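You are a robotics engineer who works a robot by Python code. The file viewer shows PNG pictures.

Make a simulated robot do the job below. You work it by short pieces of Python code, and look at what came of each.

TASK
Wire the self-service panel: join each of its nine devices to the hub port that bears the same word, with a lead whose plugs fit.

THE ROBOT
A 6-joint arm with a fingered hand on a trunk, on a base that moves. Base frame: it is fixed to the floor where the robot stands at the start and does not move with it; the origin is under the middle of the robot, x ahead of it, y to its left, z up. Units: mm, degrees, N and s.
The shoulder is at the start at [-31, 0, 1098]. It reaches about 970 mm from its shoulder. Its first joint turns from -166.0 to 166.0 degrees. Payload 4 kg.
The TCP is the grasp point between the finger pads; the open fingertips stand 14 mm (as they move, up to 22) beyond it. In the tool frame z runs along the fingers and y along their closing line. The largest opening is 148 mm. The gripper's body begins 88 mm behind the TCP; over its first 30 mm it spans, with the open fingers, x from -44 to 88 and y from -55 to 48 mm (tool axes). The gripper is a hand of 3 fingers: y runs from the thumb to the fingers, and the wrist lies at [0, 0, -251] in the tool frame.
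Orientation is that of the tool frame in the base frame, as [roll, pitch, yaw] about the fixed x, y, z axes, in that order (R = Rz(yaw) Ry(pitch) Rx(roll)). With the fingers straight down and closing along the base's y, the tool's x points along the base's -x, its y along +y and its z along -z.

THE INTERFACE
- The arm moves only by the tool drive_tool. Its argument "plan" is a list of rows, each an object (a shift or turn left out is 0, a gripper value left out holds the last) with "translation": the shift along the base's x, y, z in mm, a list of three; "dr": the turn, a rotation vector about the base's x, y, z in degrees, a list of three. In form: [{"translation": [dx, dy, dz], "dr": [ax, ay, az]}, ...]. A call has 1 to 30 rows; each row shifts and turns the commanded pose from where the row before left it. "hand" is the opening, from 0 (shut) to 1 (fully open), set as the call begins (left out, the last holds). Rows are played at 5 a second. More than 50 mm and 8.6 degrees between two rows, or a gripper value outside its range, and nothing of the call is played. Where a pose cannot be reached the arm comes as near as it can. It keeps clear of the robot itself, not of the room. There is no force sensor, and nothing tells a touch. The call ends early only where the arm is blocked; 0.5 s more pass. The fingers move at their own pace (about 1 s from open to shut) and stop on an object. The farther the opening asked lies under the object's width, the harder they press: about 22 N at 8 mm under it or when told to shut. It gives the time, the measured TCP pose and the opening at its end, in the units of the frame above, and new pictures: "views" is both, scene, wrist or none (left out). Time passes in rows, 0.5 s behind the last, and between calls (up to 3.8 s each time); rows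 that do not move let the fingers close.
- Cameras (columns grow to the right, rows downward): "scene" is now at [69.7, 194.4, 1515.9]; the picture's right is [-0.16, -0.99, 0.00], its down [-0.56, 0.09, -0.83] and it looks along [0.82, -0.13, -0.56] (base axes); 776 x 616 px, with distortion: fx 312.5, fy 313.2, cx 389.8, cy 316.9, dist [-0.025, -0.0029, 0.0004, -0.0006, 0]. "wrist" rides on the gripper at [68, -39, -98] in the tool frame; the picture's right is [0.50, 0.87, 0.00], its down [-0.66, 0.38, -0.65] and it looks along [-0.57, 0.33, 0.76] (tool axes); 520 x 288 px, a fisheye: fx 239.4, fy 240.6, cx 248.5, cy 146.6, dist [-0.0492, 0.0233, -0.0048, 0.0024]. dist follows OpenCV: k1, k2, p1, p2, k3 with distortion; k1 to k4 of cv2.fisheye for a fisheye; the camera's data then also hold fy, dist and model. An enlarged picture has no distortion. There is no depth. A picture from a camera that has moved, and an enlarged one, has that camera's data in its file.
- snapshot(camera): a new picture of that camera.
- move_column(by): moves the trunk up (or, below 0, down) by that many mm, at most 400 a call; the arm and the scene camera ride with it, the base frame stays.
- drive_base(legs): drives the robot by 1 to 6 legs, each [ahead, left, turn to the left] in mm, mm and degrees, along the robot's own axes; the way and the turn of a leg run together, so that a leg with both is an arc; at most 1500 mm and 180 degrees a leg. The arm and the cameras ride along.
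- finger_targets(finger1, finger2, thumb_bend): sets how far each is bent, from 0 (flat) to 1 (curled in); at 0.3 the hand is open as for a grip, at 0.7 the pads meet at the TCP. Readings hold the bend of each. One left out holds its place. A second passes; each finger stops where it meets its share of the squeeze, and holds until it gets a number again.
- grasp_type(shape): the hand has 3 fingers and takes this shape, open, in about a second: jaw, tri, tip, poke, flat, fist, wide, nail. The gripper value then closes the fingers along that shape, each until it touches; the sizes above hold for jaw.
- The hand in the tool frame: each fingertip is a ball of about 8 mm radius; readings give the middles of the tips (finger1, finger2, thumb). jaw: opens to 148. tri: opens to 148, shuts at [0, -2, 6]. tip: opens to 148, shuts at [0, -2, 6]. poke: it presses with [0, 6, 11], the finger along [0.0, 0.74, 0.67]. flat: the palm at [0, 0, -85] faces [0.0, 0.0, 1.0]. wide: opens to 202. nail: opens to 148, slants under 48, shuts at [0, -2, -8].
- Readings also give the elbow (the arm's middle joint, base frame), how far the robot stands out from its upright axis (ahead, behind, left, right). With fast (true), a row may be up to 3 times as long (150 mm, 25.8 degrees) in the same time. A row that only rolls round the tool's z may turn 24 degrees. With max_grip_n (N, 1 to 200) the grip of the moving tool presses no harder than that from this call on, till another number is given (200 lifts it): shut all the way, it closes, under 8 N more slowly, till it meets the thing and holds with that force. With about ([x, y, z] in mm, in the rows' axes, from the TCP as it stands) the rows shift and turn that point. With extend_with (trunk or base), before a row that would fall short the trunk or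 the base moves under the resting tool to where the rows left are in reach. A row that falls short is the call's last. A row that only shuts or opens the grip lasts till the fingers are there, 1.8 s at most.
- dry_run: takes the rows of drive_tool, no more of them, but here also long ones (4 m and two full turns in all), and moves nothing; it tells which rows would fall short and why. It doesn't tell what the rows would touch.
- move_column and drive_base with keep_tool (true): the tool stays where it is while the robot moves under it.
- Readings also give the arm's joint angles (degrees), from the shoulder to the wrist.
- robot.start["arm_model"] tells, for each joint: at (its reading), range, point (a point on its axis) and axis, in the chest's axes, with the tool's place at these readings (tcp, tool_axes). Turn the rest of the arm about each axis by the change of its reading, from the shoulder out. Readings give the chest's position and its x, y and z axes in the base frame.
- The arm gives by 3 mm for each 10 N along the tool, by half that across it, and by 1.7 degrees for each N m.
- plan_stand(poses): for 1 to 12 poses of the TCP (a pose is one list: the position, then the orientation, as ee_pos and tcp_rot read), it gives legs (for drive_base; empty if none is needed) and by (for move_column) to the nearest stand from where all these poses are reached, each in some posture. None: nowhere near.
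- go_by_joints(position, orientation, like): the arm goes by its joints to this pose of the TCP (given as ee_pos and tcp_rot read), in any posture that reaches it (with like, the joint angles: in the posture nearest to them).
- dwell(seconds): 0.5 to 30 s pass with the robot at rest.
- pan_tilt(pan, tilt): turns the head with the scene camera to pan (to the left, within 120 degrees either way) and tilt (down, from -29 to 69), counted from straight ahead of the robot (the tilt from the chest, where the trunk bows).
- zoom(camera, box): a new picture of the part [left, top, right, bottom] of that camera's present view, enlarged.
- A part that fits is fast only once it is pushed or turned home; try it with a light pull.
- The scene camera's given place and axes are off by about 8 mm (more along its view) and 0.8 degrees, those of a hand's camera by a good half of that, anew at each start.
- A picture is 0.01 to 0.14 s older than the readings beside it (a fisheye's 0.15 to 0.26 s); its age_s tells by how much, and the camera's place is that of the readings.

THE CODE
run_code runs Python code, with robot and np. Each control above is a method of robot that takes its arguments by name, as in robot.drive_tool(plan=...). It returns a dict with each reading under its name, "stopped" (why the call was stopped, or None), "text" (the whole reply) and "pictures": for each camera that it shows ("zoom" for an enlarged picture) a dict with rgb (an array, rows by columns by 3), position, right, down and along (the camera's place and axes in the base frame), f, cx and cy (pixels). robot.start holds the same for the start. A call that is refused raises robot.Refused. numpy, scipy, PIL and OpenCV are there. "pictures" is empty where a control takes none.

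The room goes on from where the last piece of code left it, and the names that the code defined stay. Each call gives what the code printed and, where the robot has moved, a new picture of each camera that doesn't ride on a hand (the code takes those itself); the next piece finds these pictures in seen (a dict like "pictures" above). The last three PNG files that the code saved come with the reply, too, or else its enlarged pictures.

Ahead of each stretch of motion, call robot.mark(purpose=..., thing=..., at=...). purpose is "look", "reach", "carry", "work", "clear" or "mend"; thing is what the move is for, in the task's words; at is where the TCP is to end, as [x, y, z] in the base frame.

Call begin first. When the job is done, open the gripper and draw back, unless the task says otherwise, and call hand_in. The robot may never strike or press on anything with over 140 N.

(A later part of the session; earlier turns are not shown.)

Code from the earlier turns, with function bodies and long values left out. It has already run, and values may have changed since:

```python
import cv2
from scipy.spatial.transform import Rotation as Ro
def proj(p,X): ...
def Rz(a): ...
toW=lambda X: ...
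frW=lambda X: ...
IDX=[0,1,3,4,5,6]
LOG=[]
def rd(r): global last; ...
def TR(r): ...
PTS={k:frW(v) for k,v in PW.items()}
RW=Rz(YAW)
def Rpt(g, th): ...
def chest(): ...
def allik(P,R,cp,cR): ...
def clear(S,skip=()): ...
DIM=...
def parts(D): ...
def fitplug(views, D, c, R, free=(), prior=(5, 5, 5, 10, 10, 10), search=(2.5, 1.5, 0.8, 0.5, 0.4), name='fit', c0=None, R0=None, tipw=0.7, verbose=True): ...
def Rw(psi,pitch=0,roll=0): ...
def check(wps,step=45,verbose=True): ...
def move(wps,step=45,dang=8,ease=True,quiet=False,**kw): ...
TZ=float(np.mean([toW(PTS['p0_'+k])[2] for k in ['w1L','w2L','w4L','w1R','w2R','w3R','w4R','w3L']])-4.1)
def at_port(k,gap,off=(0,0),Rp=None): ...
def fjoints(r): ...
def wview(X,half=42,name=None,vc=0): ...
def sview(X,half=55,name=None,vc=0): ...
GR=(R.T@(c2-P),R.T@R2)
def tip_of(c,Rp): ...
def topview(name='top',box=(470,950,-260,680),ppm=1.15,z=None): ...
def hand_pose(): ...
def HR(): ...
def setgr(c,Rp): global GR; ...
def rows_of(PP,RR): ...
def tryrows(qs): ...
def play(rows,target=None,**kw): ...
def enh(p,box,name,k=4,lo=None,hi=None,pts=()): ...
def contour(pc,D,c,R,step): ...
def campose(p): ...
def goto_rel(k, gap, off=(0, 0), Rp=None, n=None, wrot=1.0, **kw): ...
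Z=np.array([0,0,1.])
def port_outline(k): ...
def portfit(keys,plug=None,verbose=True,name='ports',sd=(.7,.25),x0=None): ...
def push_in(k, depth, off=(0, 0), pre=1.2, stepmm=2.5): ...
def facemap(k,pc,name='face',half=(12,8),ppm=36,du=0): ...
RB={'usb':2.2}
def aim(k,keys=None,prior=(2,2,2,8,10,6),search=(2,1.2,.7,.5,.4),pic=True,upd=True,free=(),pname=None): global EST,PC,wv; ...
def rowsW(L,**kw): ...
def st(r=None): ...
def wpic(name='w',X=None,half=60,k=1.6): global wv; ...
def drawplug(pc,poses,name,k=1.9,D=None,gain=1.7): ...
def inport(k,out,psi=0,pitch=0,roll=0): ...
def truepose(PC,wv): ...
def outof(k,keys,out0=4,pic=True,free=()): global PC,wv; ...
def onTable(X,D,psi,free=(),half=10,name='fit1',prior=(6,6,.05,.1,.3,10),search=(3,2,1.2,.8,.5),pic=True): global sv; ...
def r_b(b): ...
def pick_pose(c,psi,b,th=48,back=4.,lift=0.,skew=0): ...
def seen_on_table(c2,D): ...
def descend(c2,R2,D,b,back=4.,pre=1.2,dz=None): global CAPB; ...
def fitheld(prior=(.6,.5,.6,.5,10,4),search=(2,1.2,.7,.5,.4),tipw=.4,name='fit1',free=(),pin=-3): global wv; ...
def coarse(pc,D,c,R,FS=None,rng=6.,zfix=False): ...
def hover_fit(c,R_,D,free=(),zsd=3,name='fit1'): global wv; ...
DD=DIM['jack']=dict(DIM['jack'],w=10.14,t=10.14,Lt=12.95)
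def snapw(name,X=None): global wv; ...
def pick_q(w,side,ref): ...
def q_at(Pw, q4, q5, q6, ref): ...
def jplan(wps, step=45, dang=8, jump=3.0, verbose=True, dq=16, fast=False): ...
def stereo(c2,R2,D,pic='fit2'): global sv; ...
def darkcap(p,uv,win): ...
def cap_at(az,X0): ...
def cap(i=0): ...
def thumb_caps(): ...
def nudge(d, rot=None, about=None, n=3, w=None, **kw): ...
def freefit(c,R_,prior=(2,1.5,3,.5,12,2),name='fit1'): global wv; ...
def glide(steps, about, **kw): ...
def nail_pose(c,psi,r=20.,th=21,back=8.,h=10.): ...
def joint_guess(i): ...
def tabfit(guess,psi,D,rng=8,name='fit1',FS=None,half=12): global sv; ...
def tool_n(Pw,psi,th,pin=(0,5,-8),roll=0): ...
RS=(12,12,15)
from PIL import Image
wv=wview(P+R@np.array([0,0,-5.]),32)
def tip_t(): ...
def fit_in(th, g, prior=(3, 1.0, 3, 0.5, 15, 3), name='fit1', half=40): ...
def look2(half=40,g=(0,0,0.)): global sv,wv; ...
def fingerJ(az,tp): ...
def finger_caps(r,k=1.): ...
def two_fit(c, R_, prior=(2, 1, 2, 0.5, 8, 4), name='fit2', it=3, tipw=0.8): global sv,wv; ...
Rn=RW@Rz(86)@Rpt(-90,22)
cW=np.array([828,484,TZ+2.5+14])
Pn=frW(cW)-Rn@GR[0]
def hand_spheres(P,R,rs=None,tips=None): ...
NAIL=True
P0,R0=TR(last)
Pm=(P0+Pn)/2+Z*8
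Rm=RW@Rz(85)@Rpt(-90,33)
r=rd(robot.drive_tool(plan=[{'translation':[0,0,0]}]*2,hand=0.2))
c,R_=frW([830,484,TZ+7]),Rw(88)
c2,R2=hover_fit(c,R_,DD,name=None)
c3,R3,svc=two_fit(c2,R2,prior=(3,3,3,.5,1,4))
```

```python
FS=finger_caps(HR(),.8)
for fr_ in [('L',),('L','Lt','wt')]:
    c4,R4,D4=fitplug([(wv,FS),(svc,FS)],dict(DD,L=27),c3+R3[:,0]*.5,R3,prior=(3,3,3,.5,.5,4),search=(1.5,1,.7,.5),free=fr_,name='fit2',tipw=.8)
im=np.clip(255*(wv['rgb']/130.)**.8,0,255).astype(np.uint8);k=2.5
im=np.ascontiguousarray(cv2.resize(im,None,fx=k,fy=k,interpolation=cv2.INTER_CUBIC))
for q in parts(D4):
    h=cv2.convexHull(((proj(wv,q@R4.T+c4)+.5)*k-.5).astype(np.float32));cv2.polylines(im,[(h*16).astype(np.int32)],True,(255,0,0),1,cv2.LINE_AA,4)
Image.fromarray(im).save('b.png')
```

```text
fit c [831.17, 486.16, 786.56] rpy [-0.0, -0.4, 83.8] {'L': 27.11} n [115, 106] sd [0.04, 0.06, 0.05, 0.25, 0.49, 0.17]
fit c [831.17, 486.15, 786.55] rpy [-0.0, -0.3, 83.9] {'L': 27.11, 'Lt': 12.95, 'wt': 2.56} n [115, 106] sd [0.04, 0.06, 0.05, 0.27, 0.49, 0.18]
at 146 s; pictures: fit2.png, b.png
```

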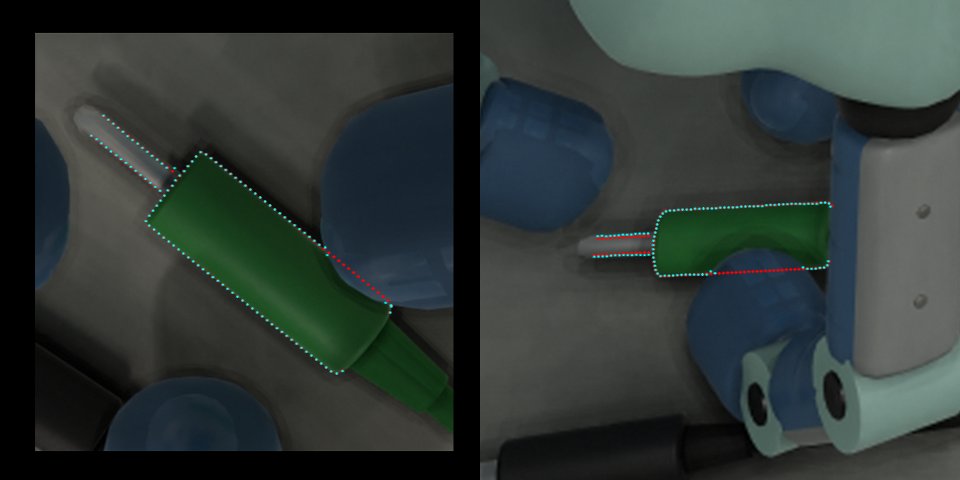

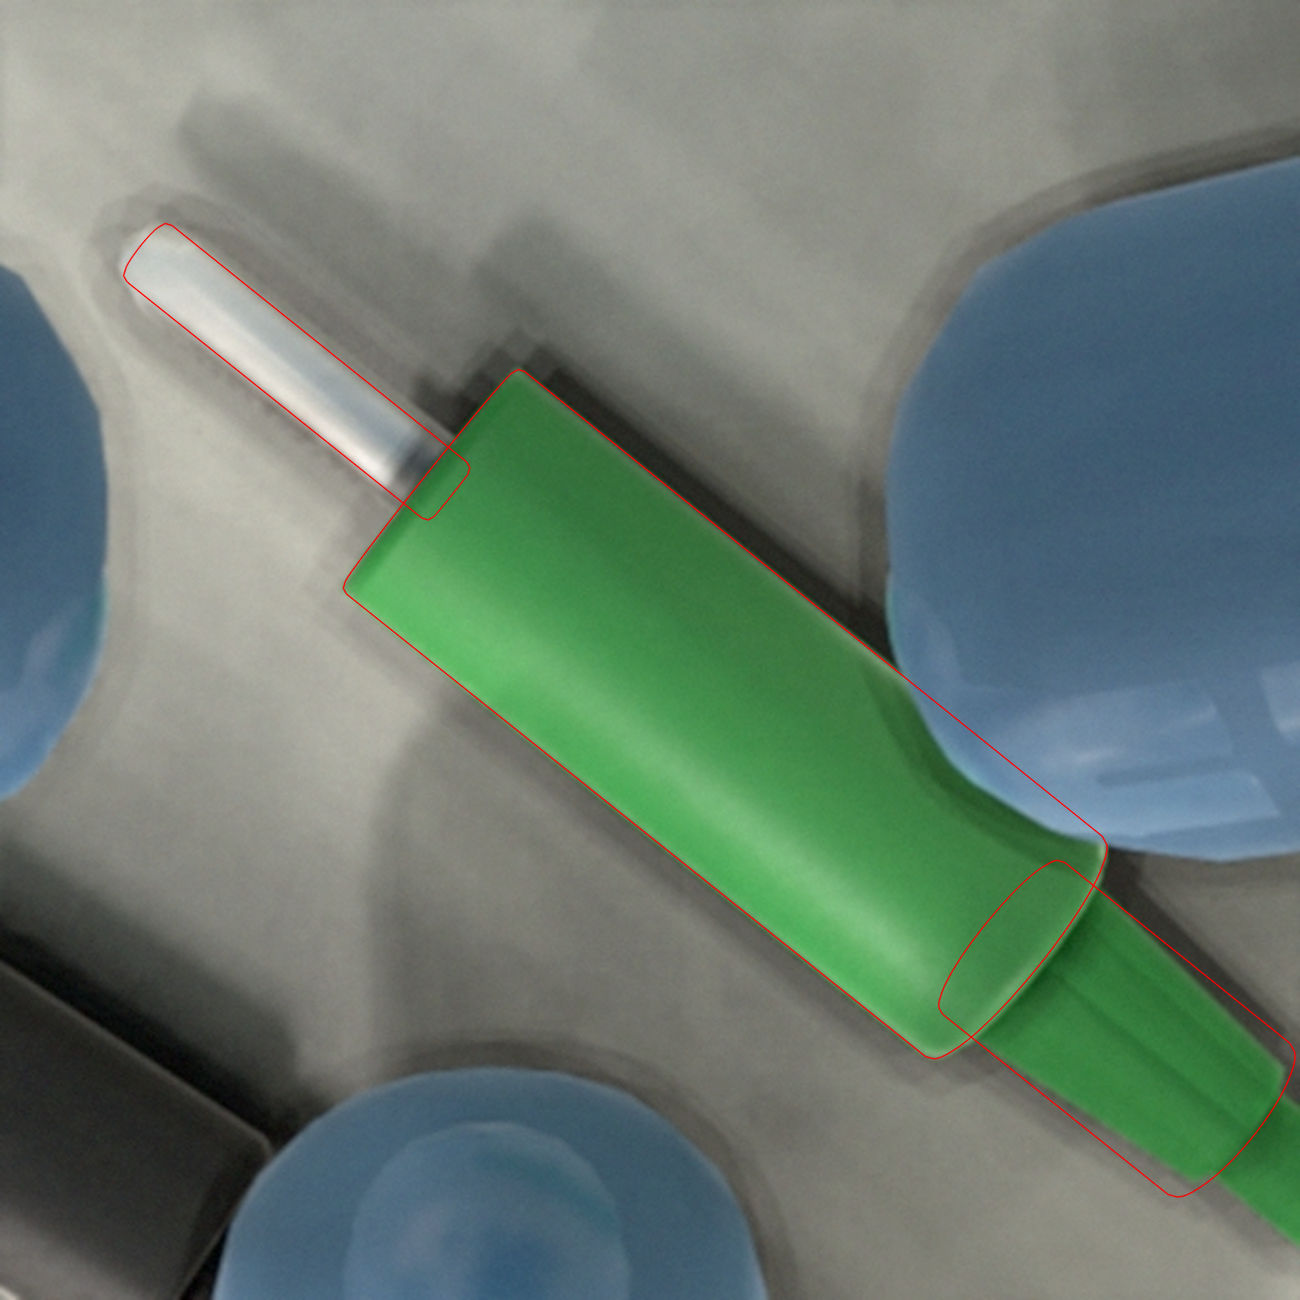

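```python
def sizefit(guess,psi,D,free=('L','w'),name='fit1',rng=8,FS=None):
    X=frW([guess[0],guess[1],TZ+D['t']/2]);s_=sview(X,12);X=coarse(s_,D,X,Rw(psi),FS,rng=rng,zfix=True)
    c,R_,D2=fitplug([(s_,FS)],D,X,Rw(psi),prior=(6,6,.05,.1,.3,10),search=(1.5,1,.8,.5,.4),name=name,tipw=.4,free=free)
    return c,R_,D2
print({k:np.round(toW(v),1).tolist() for k,v in PTS.items() if k.startswith('p0_')})
ims=[]
for nm,g,psi,D in [('g2L',(584,375),90,DIM['jack']),('g2R',(565,-183),-90,DIM['jack']),('bL',(788,499),90,DIM['dc']),('bR',(779,-53),-90,DIM['dc'])]:
    print(nm);sizefit(g,psi,D,name='t');ims.append(np.array(Image.open('t.png')))
Image.fromarray(np.hstack(ims)).save('b.png')
topview()
```

```text
{'p0_bL': [788.6, 499.3, 785.1], 'p0_bR': [779.2, -52.9, 786.4], 'p0_g1L': [815.8, 440.5, 784.3], 'p0_g1R': [816.0, -111.7, 785.8], 'p0_g2L': [583.9, 375.0, 784.1], 'p0_pL': [715.8, 603.2, 785.4], 'p0_pR': [719.9, 51.7, 786.4], 'p0_w1L': [844.2, 509.0, 783.8], 'p0_w1R': [845.0, -43.0, 784.9], 'p0_w2L': [752.8, 504.4, 783.6], 'p0_w2R': [746.9, -47.8, 784.3], 'p0_w3L': [677.6, 566.1, 784.4], 'p0_w3R': [671.6, 13.9, 783.9], 'p0_w4L': [627.2, 400.0, 784.2], 'p0_w4R': [642.1, -151.8, 785.2], 'p0_yL': [524.0, 528.9, 786.3], 'p0_yR': [523.4, -21.8, 788.4]}
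g2L
fit c [583.6, 375.67, 783.99] rpy [0.0, -0.0, 88.0] {'L': 27.63, 'w': 10.13} n [131] sd [0.04, 0.08, 0.05, 0.29, 0.11, 0.2]
g2R
fit c [564.68, -176.55, 783.99] rpy [-0.0, 0.0, -91.8] {'L': 27.71, 'w': 10.18} n [120] sd [0.03, 0.11, 0.05, 0.3, 0.11, 0.21]
bL
fit c [792.07, 505.34, 784.72] rpy [-0.0, 0.0, 89.9] {'L': 27.53, 'w': 11.85} n [120] sd [0.08, 0.13, 0.05, 0.3, 0.11, 0.42]
bR
fit c [780.45, -48.16, 784.72] rpy [-0.0, 0.0, -91.6] {'L': 28.04, 'w': 11.22} n [115] sd [0.05, 0.12, 0.05, 0.3, 0.11, 0.34]
at 146 s; pictures: t.png, b.png, top.png
```

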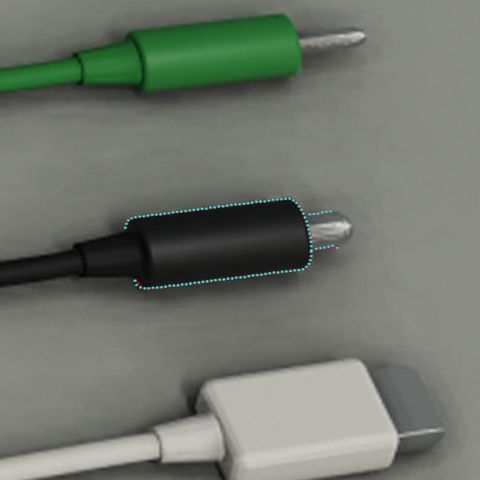

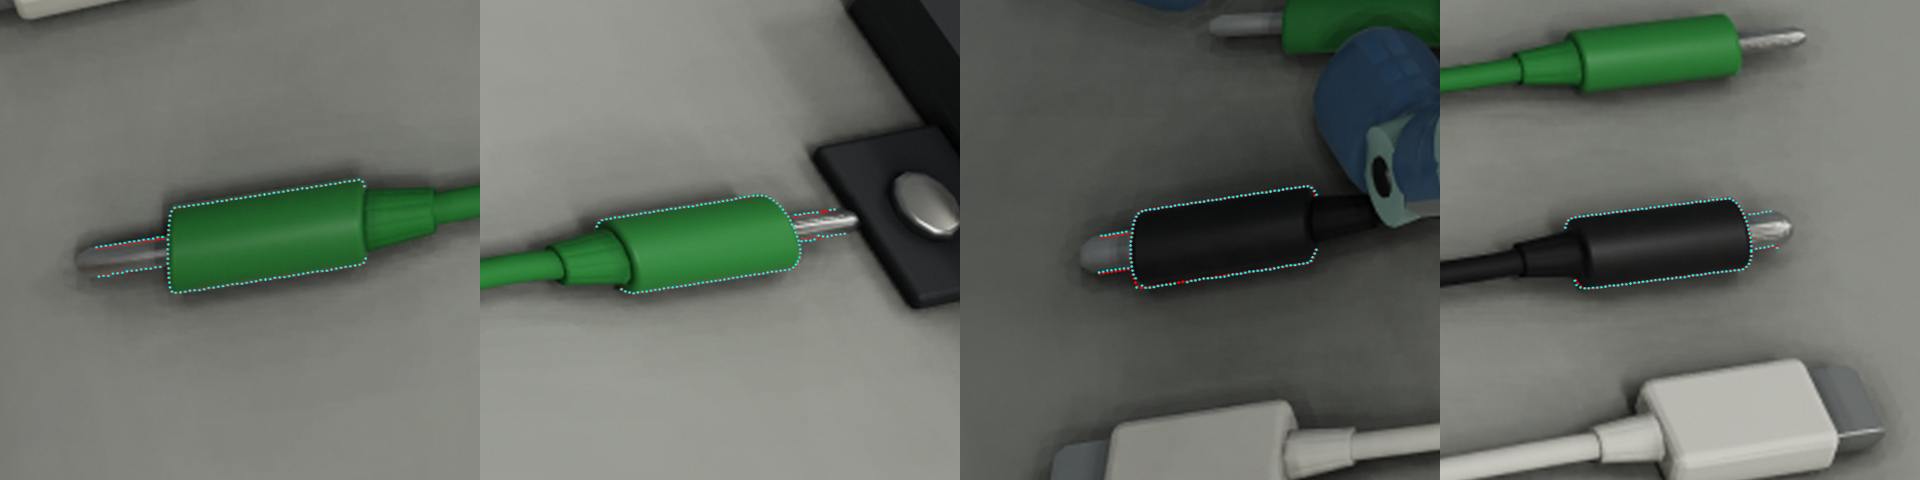

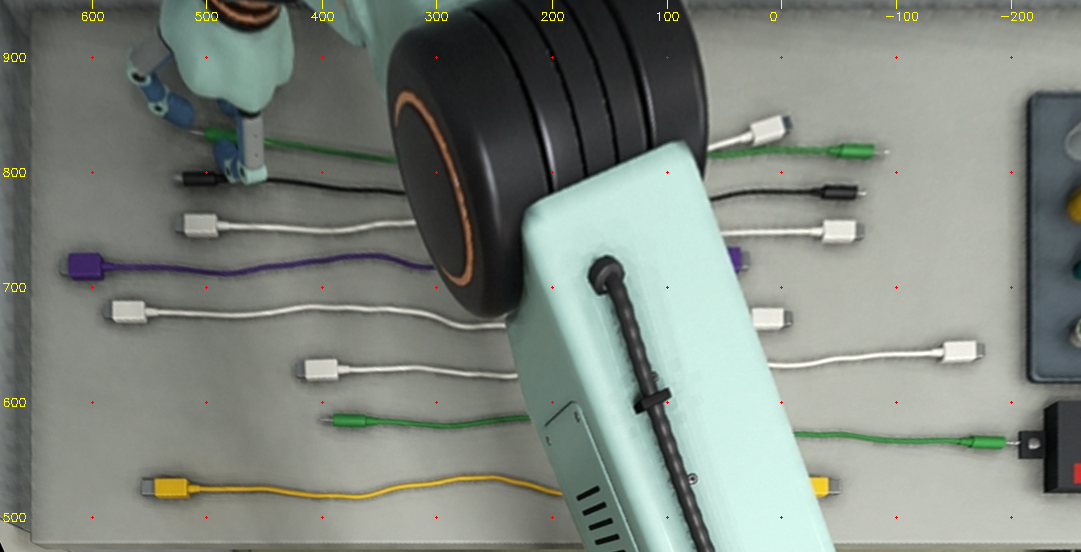

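```python
DIM['jack'].update(L=27.1,Lt=13.2);DD=DIM['jack'];RB['jack']=2.2
cP,RP=c4.copy(),R4.copy()
def nail_target(c,Rp,pad_along,pad_up,th,r):
    psi=np.degrees(np.arctan2(toW(Rp[:,0])[1],toW(Rp[:,0])[0]));R=RW@Rz(psi)@Rpt(-90,th)
    return c+(RW@Rz(psi))[:,0]*pad_along+Z*pad_up-R@np.array([0,r/2,-8.]),R
def to_pose(Pt,Rt,w=(1,1,1),via=None,**kw):
    P,R=hand_pose();dr=Ro.from_matrix(Rt@R.T).as_rotvec();s=np.cumsum(w)/np.sum(w)
    PP=[P]+[P+(Pt-P)*a+(0 if via is None else frW(np.array(via,float))*4*a*(1-a)) for a in s];RR=[R]+[Ro.from_rotvec(dr*a).as_matrix()@R for a in s]
    r=rd(robot.drive_tool(plan=rows_of(PP,RR),**kw));P2,R2_=hand_pose()
    print('t',r['time_s'],'asked',toW(Pt-P).round(1).tolist(),'left',toW(Pt-P2).round(1).tolist(),np.degrees(toW(Ro.from_matrix(Rt@R2_.T).as_rotvec())).round(1).tolist(),r['stopped']);return r
Pt,Rt=nail_target(cP,RP,-22.5,1.6,21,23)
robot.mark(purpose='reach',thing='green lead, plug for hub SOUND',at=Pt.tolist())
print(toW(Pt))
to_pose(Pt,Rt,w=(2,2,1),via=(0,0,2.5))
c2,R2=hover_fit(cP,RP,DD)
look2(50)
```

```text
[830.2 477.3 784.8]
t 146.5 asked [-1.4, -14.8, -9.3] left [1.1, -0.5, -0.0] [-0.1, -0.1, -0.1] None
fit c [830.32, 486.06, 786.03] rpy [-0.0, -0.3, 84.0] {} n [84] sd [0.31, 0.15, 0.47, 0.5, 0.5, 0.42]
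tips in plug [[-21.3, -19.3, 2.5], [-21.2, 20.0, 3.0]] seen - expected [-0.8, -0.1, -0.5]
at 147 s; pictures: scene, fit1.png, two.png
```

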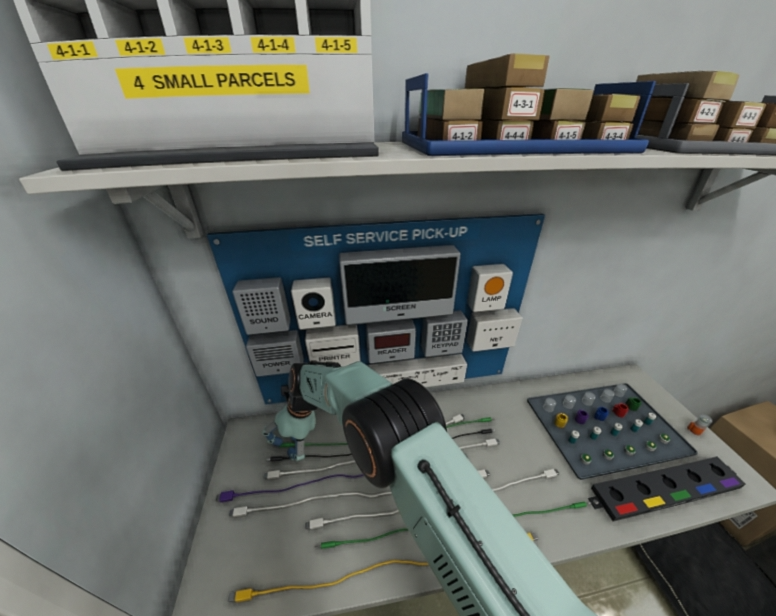

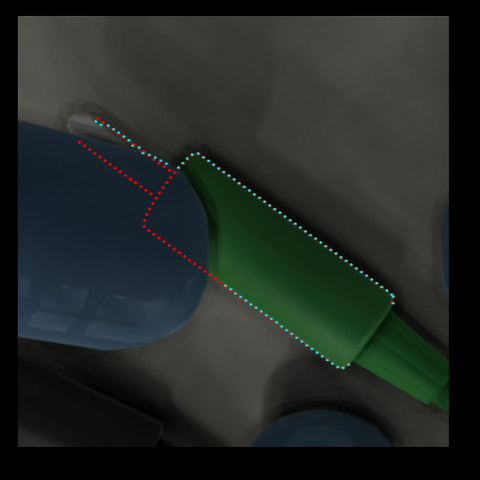

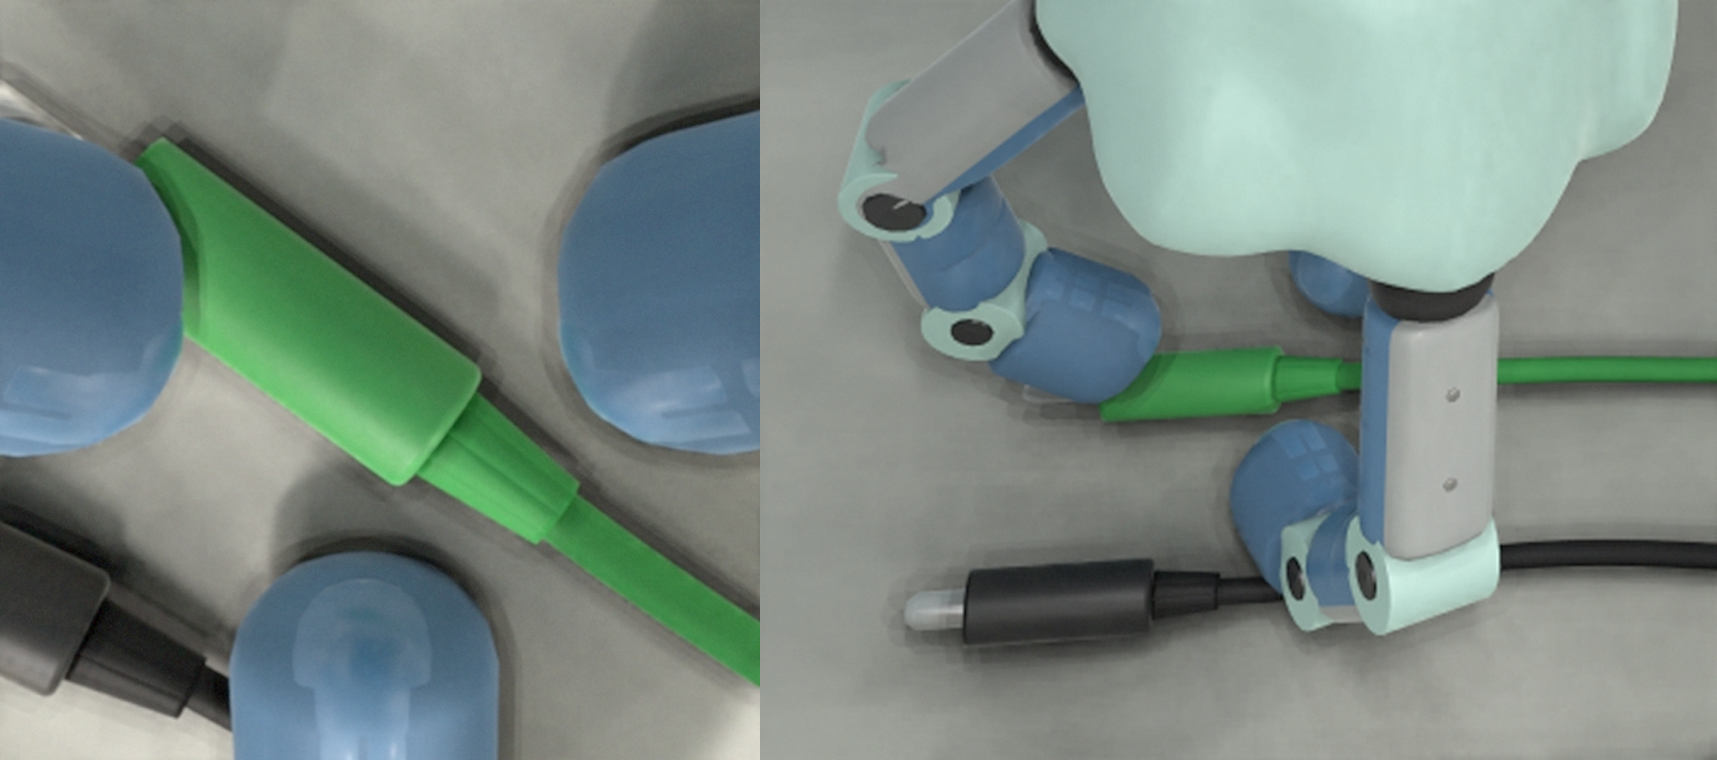

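```python
r=rd(robot.drive_tool(plan=[{'translation':[0,0,-0.6]},{'translation':[0,0,-0.6]},{'translation':[0,0,0]}],hand=0,max_grip_n=6));print(r['time_s'],r['shape'],r['fingertips'],r['opening'],toW(r['ee_pos']))
c3,R3,svc=two_fit(c2,R2,prior=(4,2,2,.5,6,4))
look2(45)
```

```text
148.4 nail [[11.2, 6.3, -6.4], [-10.7, 5.3, -8.1], [-0.4, -3.7, -10.1]] 2.7 [830.7 477.1 787.8]
fit c [830.94, 486.45, 785.28] rpy [-0.0, -1.2, 83.9] {} n [71, 68] sd [0.06, 0.08, 0.1, 0.38, 0.49, 0.24]
in tool: centre [0.23, -7.23, 6.09] th_eff 19.7 skew -0.1 scene slid [0.8, 0.6, 0.7]
tips in plug [[-17.0, -10.9, 7.2], [-16.6, 11.0, 9.1], [-8.8, 0.7, 14.1]]
at 149 s; pictures: scene, fit2.png, two.png
```

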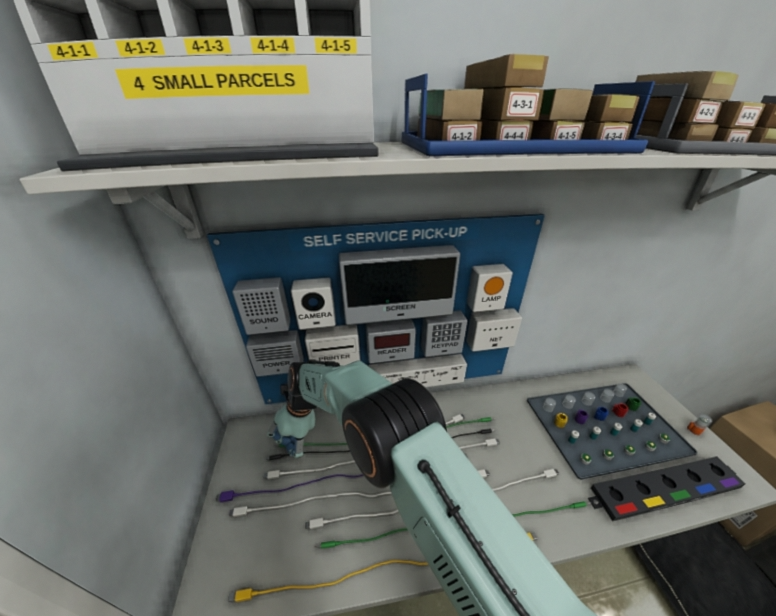

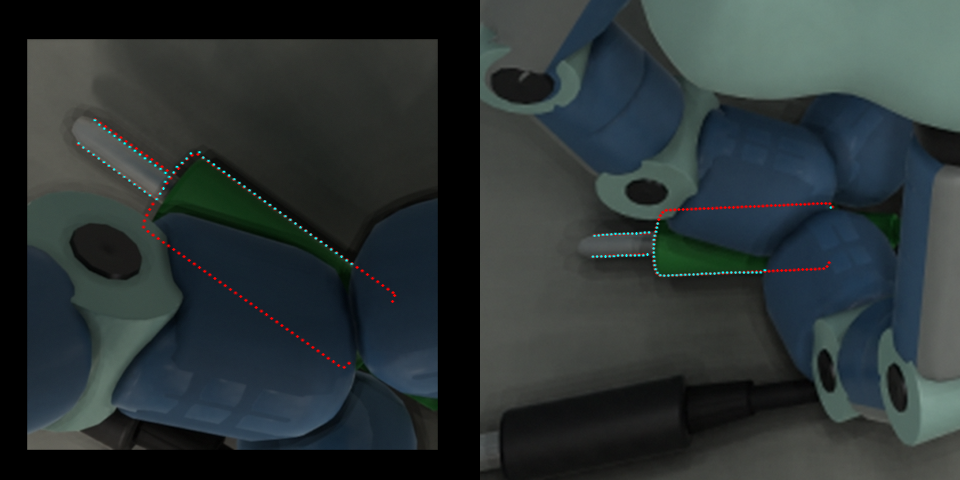

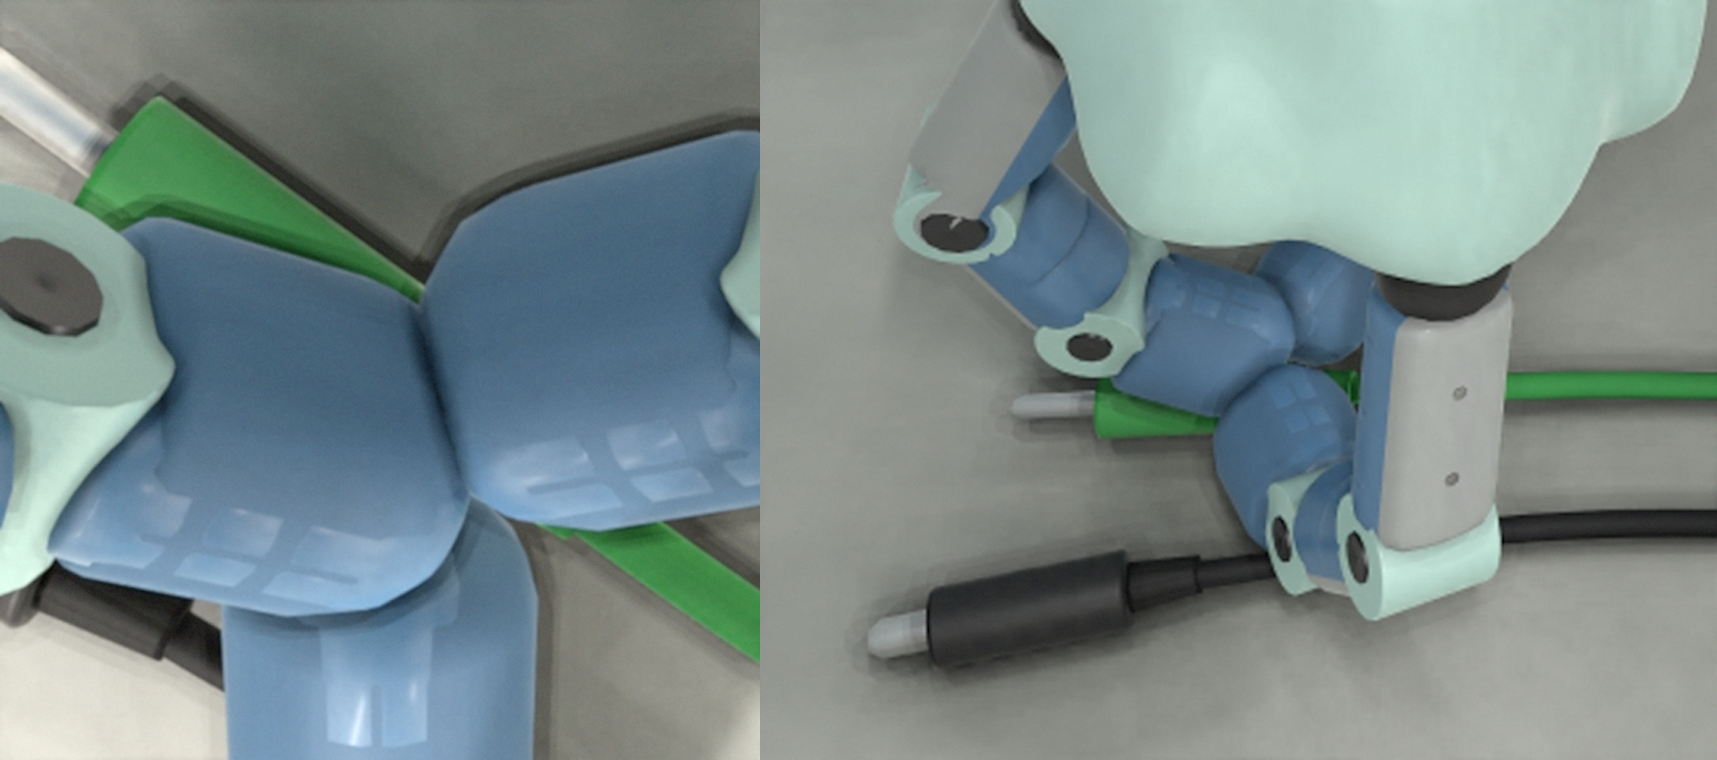

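```python
robot.mark(purpose='mend',thing='green lead, plug for hub SOUND',at=frW([830.5,477,783]).tolist())
dr=frW(np.array([0,0,0.]));P,R=hand_pose();ax=R[:,0]
# lower the tilt by 1.5 degrees about the fingers' line
s_=np.sign((Ro.from_rotvec(ax*.01).apply(R[:,2])-R[:,2])[2]*-1)
r=rd(robot.drive_tool(plan=[{'translation':[0,0,0],'dr':(ax*s_*.75).tolist()}]*2,hand=0.2));print(r['time_s'],r['fingertips'],toW(r['ee_pos']),r['tcp_rot'])
c2,R2=hover_fit(c3,R3,DD,name=None)
look2(50)
```

```text
149.8 [[18.6, 11.3, -8.1], [-19.1, 10.5, -9.4], [-0.1, -27.4, -7.2]] [830.  477.2 784.7] [-160.5, -0.2, -15.0]
fit c [830.67, 486.41, 786.39] rpy [-0.0, -1.1, 83.4] {} n [85] sd [0.3, 0.13, 0.46, 0.5, 0.5, 0.41]
tips in plug [[-22.2, -18.0, 2.3], [-22.2, 19.7, 3.7]] seen - expected [-0.3, -0.0, 1.1]
at 150 s; pictures: scene, two.png
```

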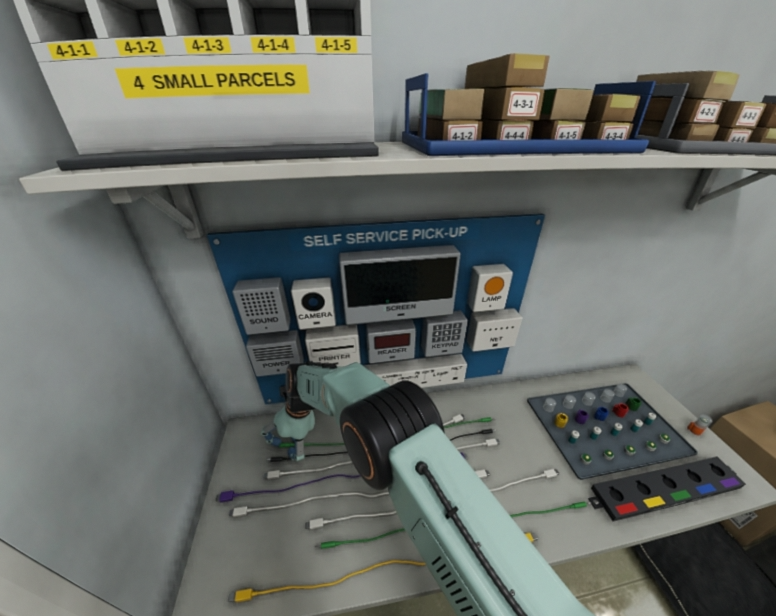

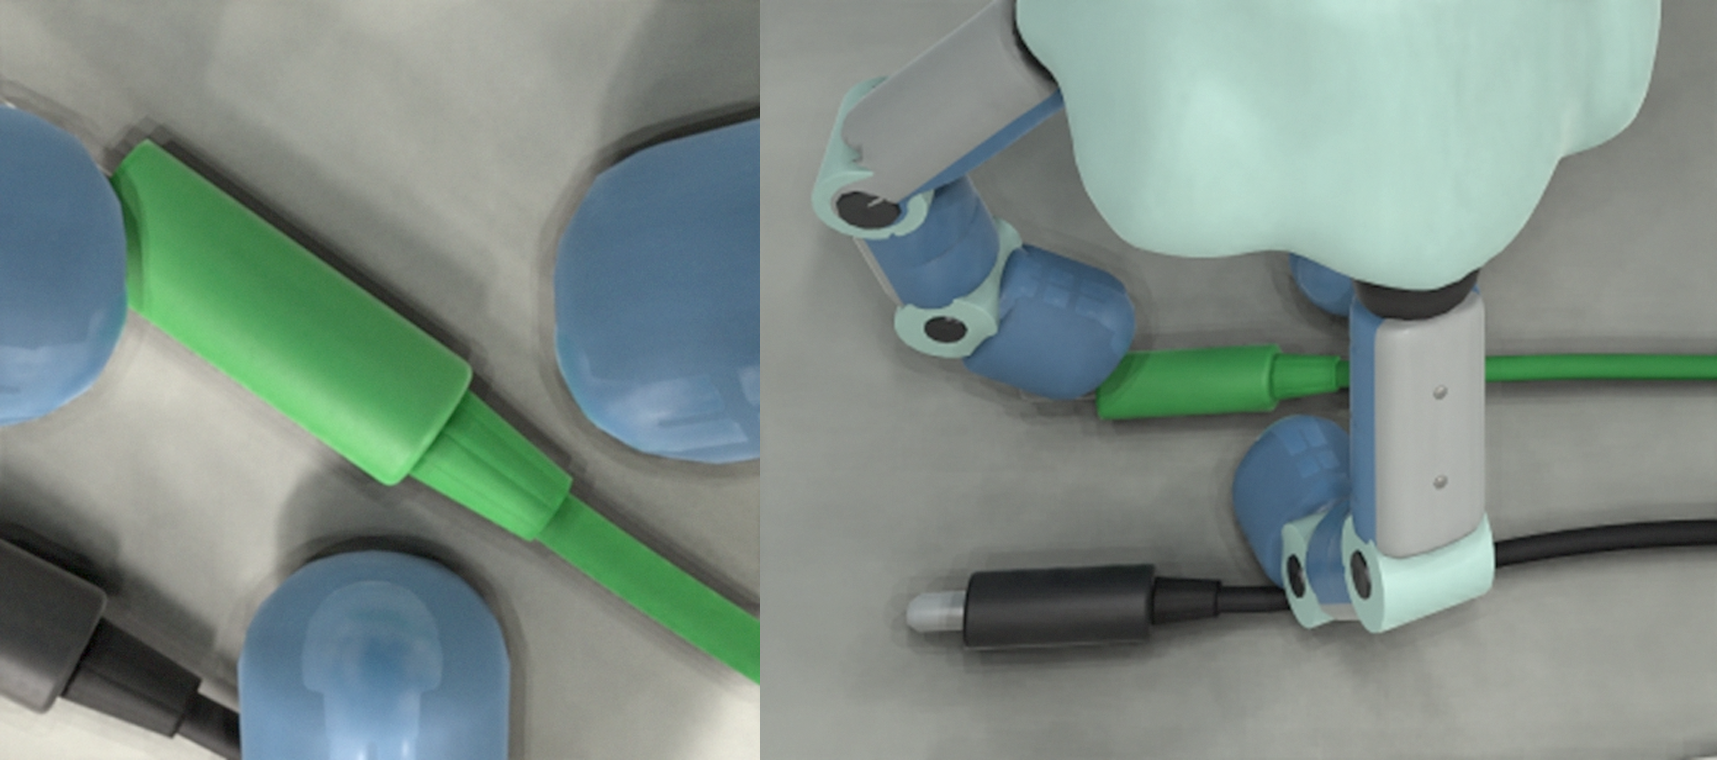

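```python
r=rd(robot.drive_tool(plan=[{'translation':[0,0,z]} for z in (-1.5,-1.3,-1.2,0,0,0)],hand=0,max_grip_n=4));print(r['time_s'],r['shape'],r['fingertips'],r['opening'],toW(r['ee_pos']),r['tcp_rot'])
c3,R3,svc=two_fit(c2,R2,prior=(4,2,2,.5,6,4),name=None)
look2(45)
```

```text
151.6 nail [[10.2, 6.0, -7.8], [-11.2, 6.0, -8.2], [0.3, -10.1, -10.3]] 10.1 [830.4 478.7 785.8] [-160.3, -0.3, -15.1]
fit c [830.77, 486.0, 786.13] rpy [-0.0, -0.9, 83.9] {} n [68, 63] sd [0.05, 0.08, 0.08, 0.35, 0.49, 0.22]
in tool: centre [0.32, -7.9, 1.61] th_eff 18.8 skew -0.1 scene slid [1.2, 0.4, 1.0]
tips in plug [[-16.2, -9.8, 4.5], [-16.3, 11.6, 4.8], [-1.8, 0.1, 12.0]]
at 152 s; pictures: scene, two.png
```

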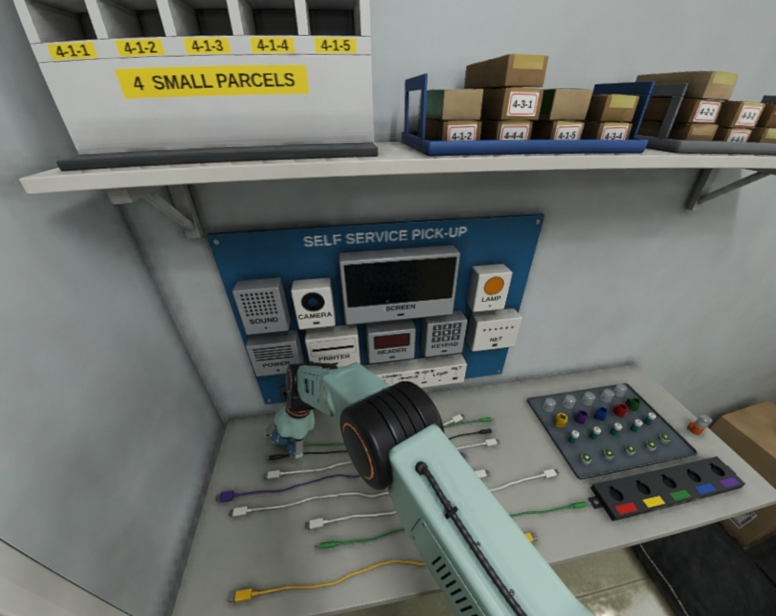

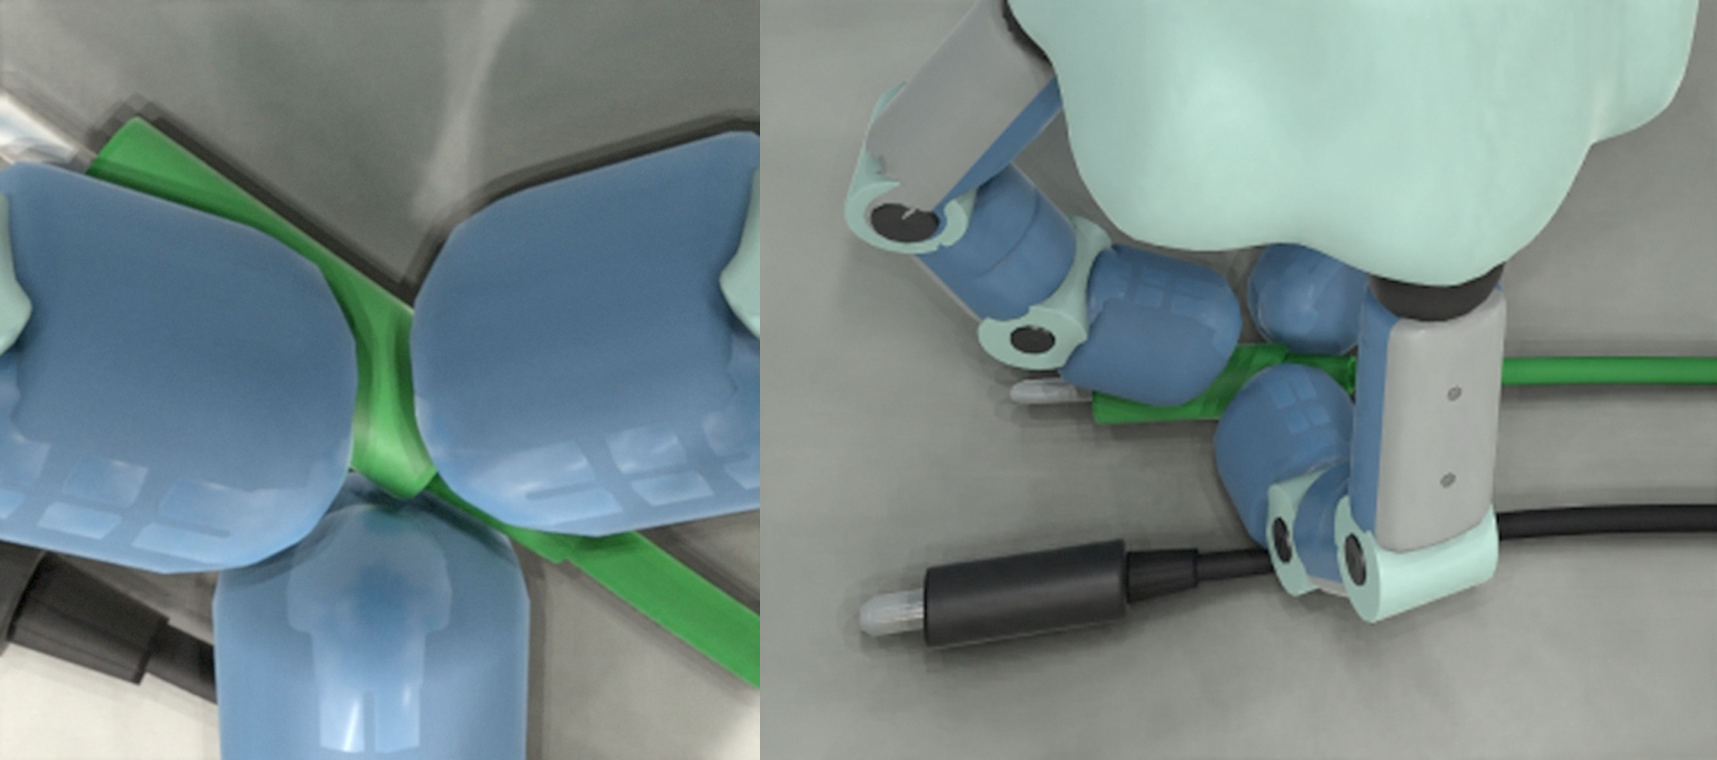

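```python
robot.mark(purpose='carry',thing='green lead, plug for hub SOUND',at=frW([830,477,805]).tolist())
P,R=hand_pose();ax=R[:,0]*-s_
rows=[{'translation':[0,0,3]},{'translation':[0,0,4]},{'translation':[0,0,7],'dr':(ax*4).tolist()},{'translation':[0,0,8],'dr':(ax*6).tolist()},{'translation':[0,0,5],'dr':(ax*5).tolist()}]
setgr(c3,R3)
r=rd(robot.drive_tool(plan=rows,max_grip_n=7));print(r['time_s'],r['shape'],r['fingertips'],r['opening'],toW(r['ee_pos']),r['tcp_rot'])
look2(45)
```

```text
153.4 nail [[8.9, 4.1, -7.8], [-8.8, 3.6, -7.6], [0.2, -9.5, -9.6]] 4.5 [829.  478.2 807.3] [-145.7, 0.1, -14.9]
at 154 s; pictures: scene, two.png
```

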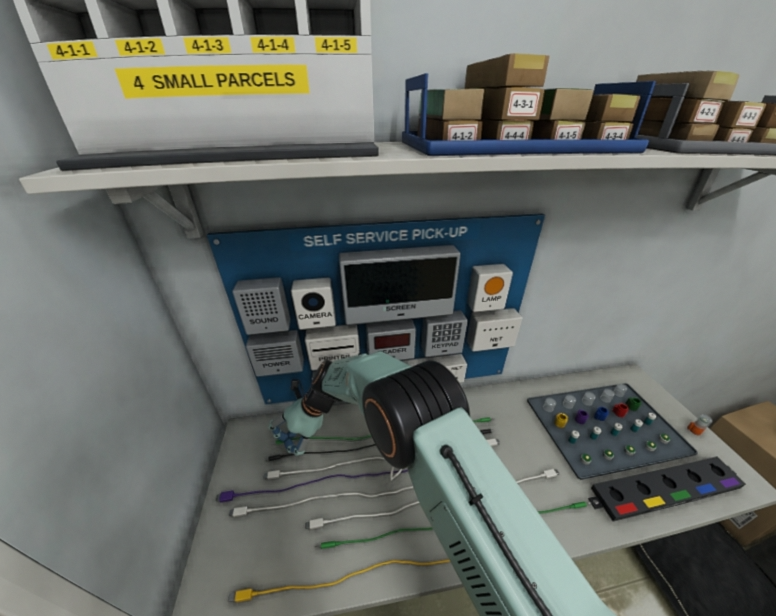

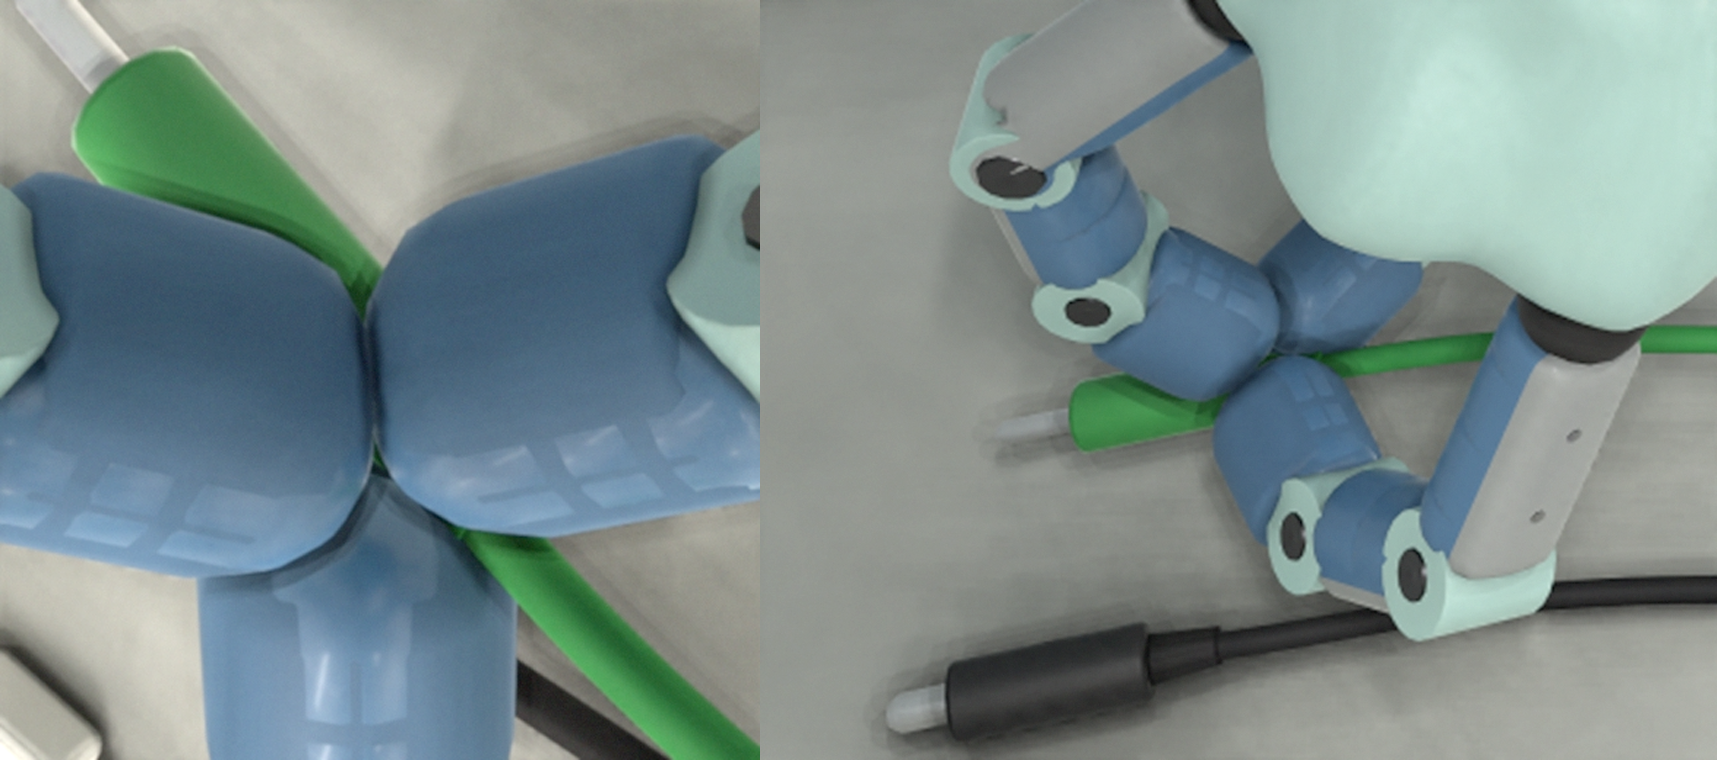

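```python
def hold_guess(th,g): 
    P,R=hand_pose();return P+R@np.array(g,float),R@Rpt(-90,th).T
best=None
c,R_=hold_guess(45,[0,-7,10.])
wv=wview(c,45);FS=finger_caps(HR(),.9);c1=coarse(wv,DD,c,R_,FS,rng=6)
c1,R1,_=fitplug([(wv,FS)],DD,c1,R_,prior=(5,2,5,.5,15,5),name=None,tipw=.5)
c3,R3,svc=two_fit(c1,R1,prior=(4,2,3,.5,10,6))
print('pin tip z',toW(tip_of(c3,R3)))
```

```text
fit c [829.31, 490.91, 805.51] rpy [0.9, 13.8, 88.0] {} n [65] sd [0.8, 0.8, 1.49, 3.17, 1.32, 2.28]
fit c [829.33, 490.58, 805.65] rpy [0.5, 11.2, 86.0] {} n [67, 80] sd [0.05, 0.06, 0.07, 0.35, 0.49, 0.26]
in tool: centre [-0.21, -9.12, 7.97] th_eff 45.5 skew -2.0 scene slid [1.2, 0.5, 1.0]
tips in plug [[-20.8, -8.4, 1.6], [-19.7, 9.3, 1.8], [-12.3, 0.0, 12.6]]
pin tip z [831.2 516.8 800.5]
at 154 s; pictures: fit2.png
```

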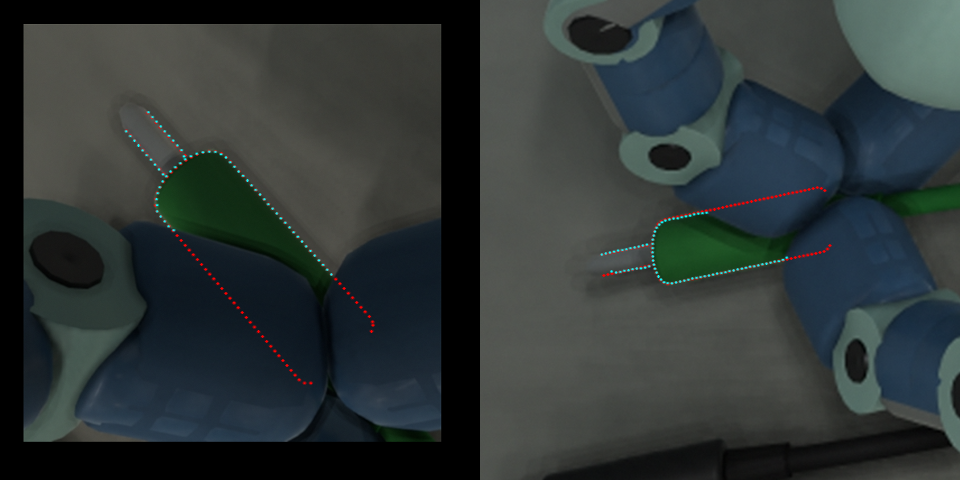

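```python
setgr(c3,R3);RS=(9.7,9.7,9.5);NAIL=True
print(IDX)
print([ (j['range']) for j in robot.start['arm_model']['joints']] if isinstance(robot.start['arm_model'],dict) and 'joints' in robot.start['arm_model'] else robot.start['arm_model'])
print('now',last['joint angles'])
cp,cR=chest()
for roll in (-45,-30,-15,0,15,30,45):
    P,R=at_port('hSOUND',14,Rp=Rw(0,0,roll))
    sols=allik(P,R,cp,cR)
    print(roll,toW(P).round(0).tolist(),[np.round(s[0] if isinstance(s,tuple) else s)[IDX].astype(int).tolist() for s in sols],{k:v for k,v in clear(hand_spheres(*at_port('hSOUND',-13.2,Rp=Rw(0,0,roll)))).items() if v<30})
```

```text
[0, 1, 3, 4, 5, 6]
{'at': [27.4, 2.07, 0.0, 89.06, 4.12, 80.99, -117.77], 'range': [[-164.0, 164.0], [-84.0, 118.0], [0.0, 0.0], [2.0, 147.0], [-164.0, 164.0], [-115.0, 115.0], [-172.0, 172.0]], 'point': [[30.0, 0.0, -167.5], [30.0, 0.0, 0.0], [33.6, -1.9, 112.2], [75.8, -23.7, 372.8], [174.6, -75.0, 408.6], [383.2, -183.1, 404.0], [394.0, -183.1, 334.8]], 'axis': [[0.0, 0.0, -1.0], [0.4602, 0.8878, 0.0], [0.0, 0.0, 0.0], [0.4602, 0.8878, 0.0], [0.8876, -0.4601, -0.0198], [0.4603, 0.8849, 0.0719], [0.1544, 0.0, -0.988]], 'slides': [False, False, False, False, False, False, False], 'tcp': [421.9, -183.1, 156.3], 'tool_axes': [[-0.988, -0.0001, -0.1544], [-0.0001, 1.0, -0.0001], [0.1544, 0.0, -0.988]]}
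now [-20.5, 58.4, 0.0, 64.2, 43.8, 41.1, 85.2]
-45 [835.0, 323.0, 888.0] [[-37, 50, 88, -89, 62, -94], [-37, 50, 88, 92, -62, 86]] {'hub': 4.8}
-30 [835.0, 323.0, 888.0] [[-34, 44, 94, -90, 50, -83], [-34, 44, 94, 90, -50, 97]] {'hub': 4.8, 'low': 22.4}
-15 [835.0, 323.0, 888.0] [[-31, 40, 100, -97, 37, -68], [-31, 40, 100, 83, -37, 112]] {'hub': 4.8, 'low': 17.3}
0 [835.0, 324.0, 888.0] [[-27, 36, 105, -115, 26, -44], [-27, 36, 105, 65, -26, 136]] {'hub': 4.8, 'low': 15.7}
15 [835.0, 324.0, 888.0] [[-22, 35, 109, -152, 21, -1]] {'hub': 4.8, 'low': 17.3}
30 [835.0, 324.0, 888.0] [[-17, 35, 112, -9, -27, -139]] {'hub': 4.8, 'low': 22.3}
45 [835.0, 324.0, 888.0] [[-12, 38, 113, 153, 40, 64], [-12, 38, 113, -27, -40, -116]] {'hub': 4.8}
at 154 s; pictures: none, as the robot has not moved
```

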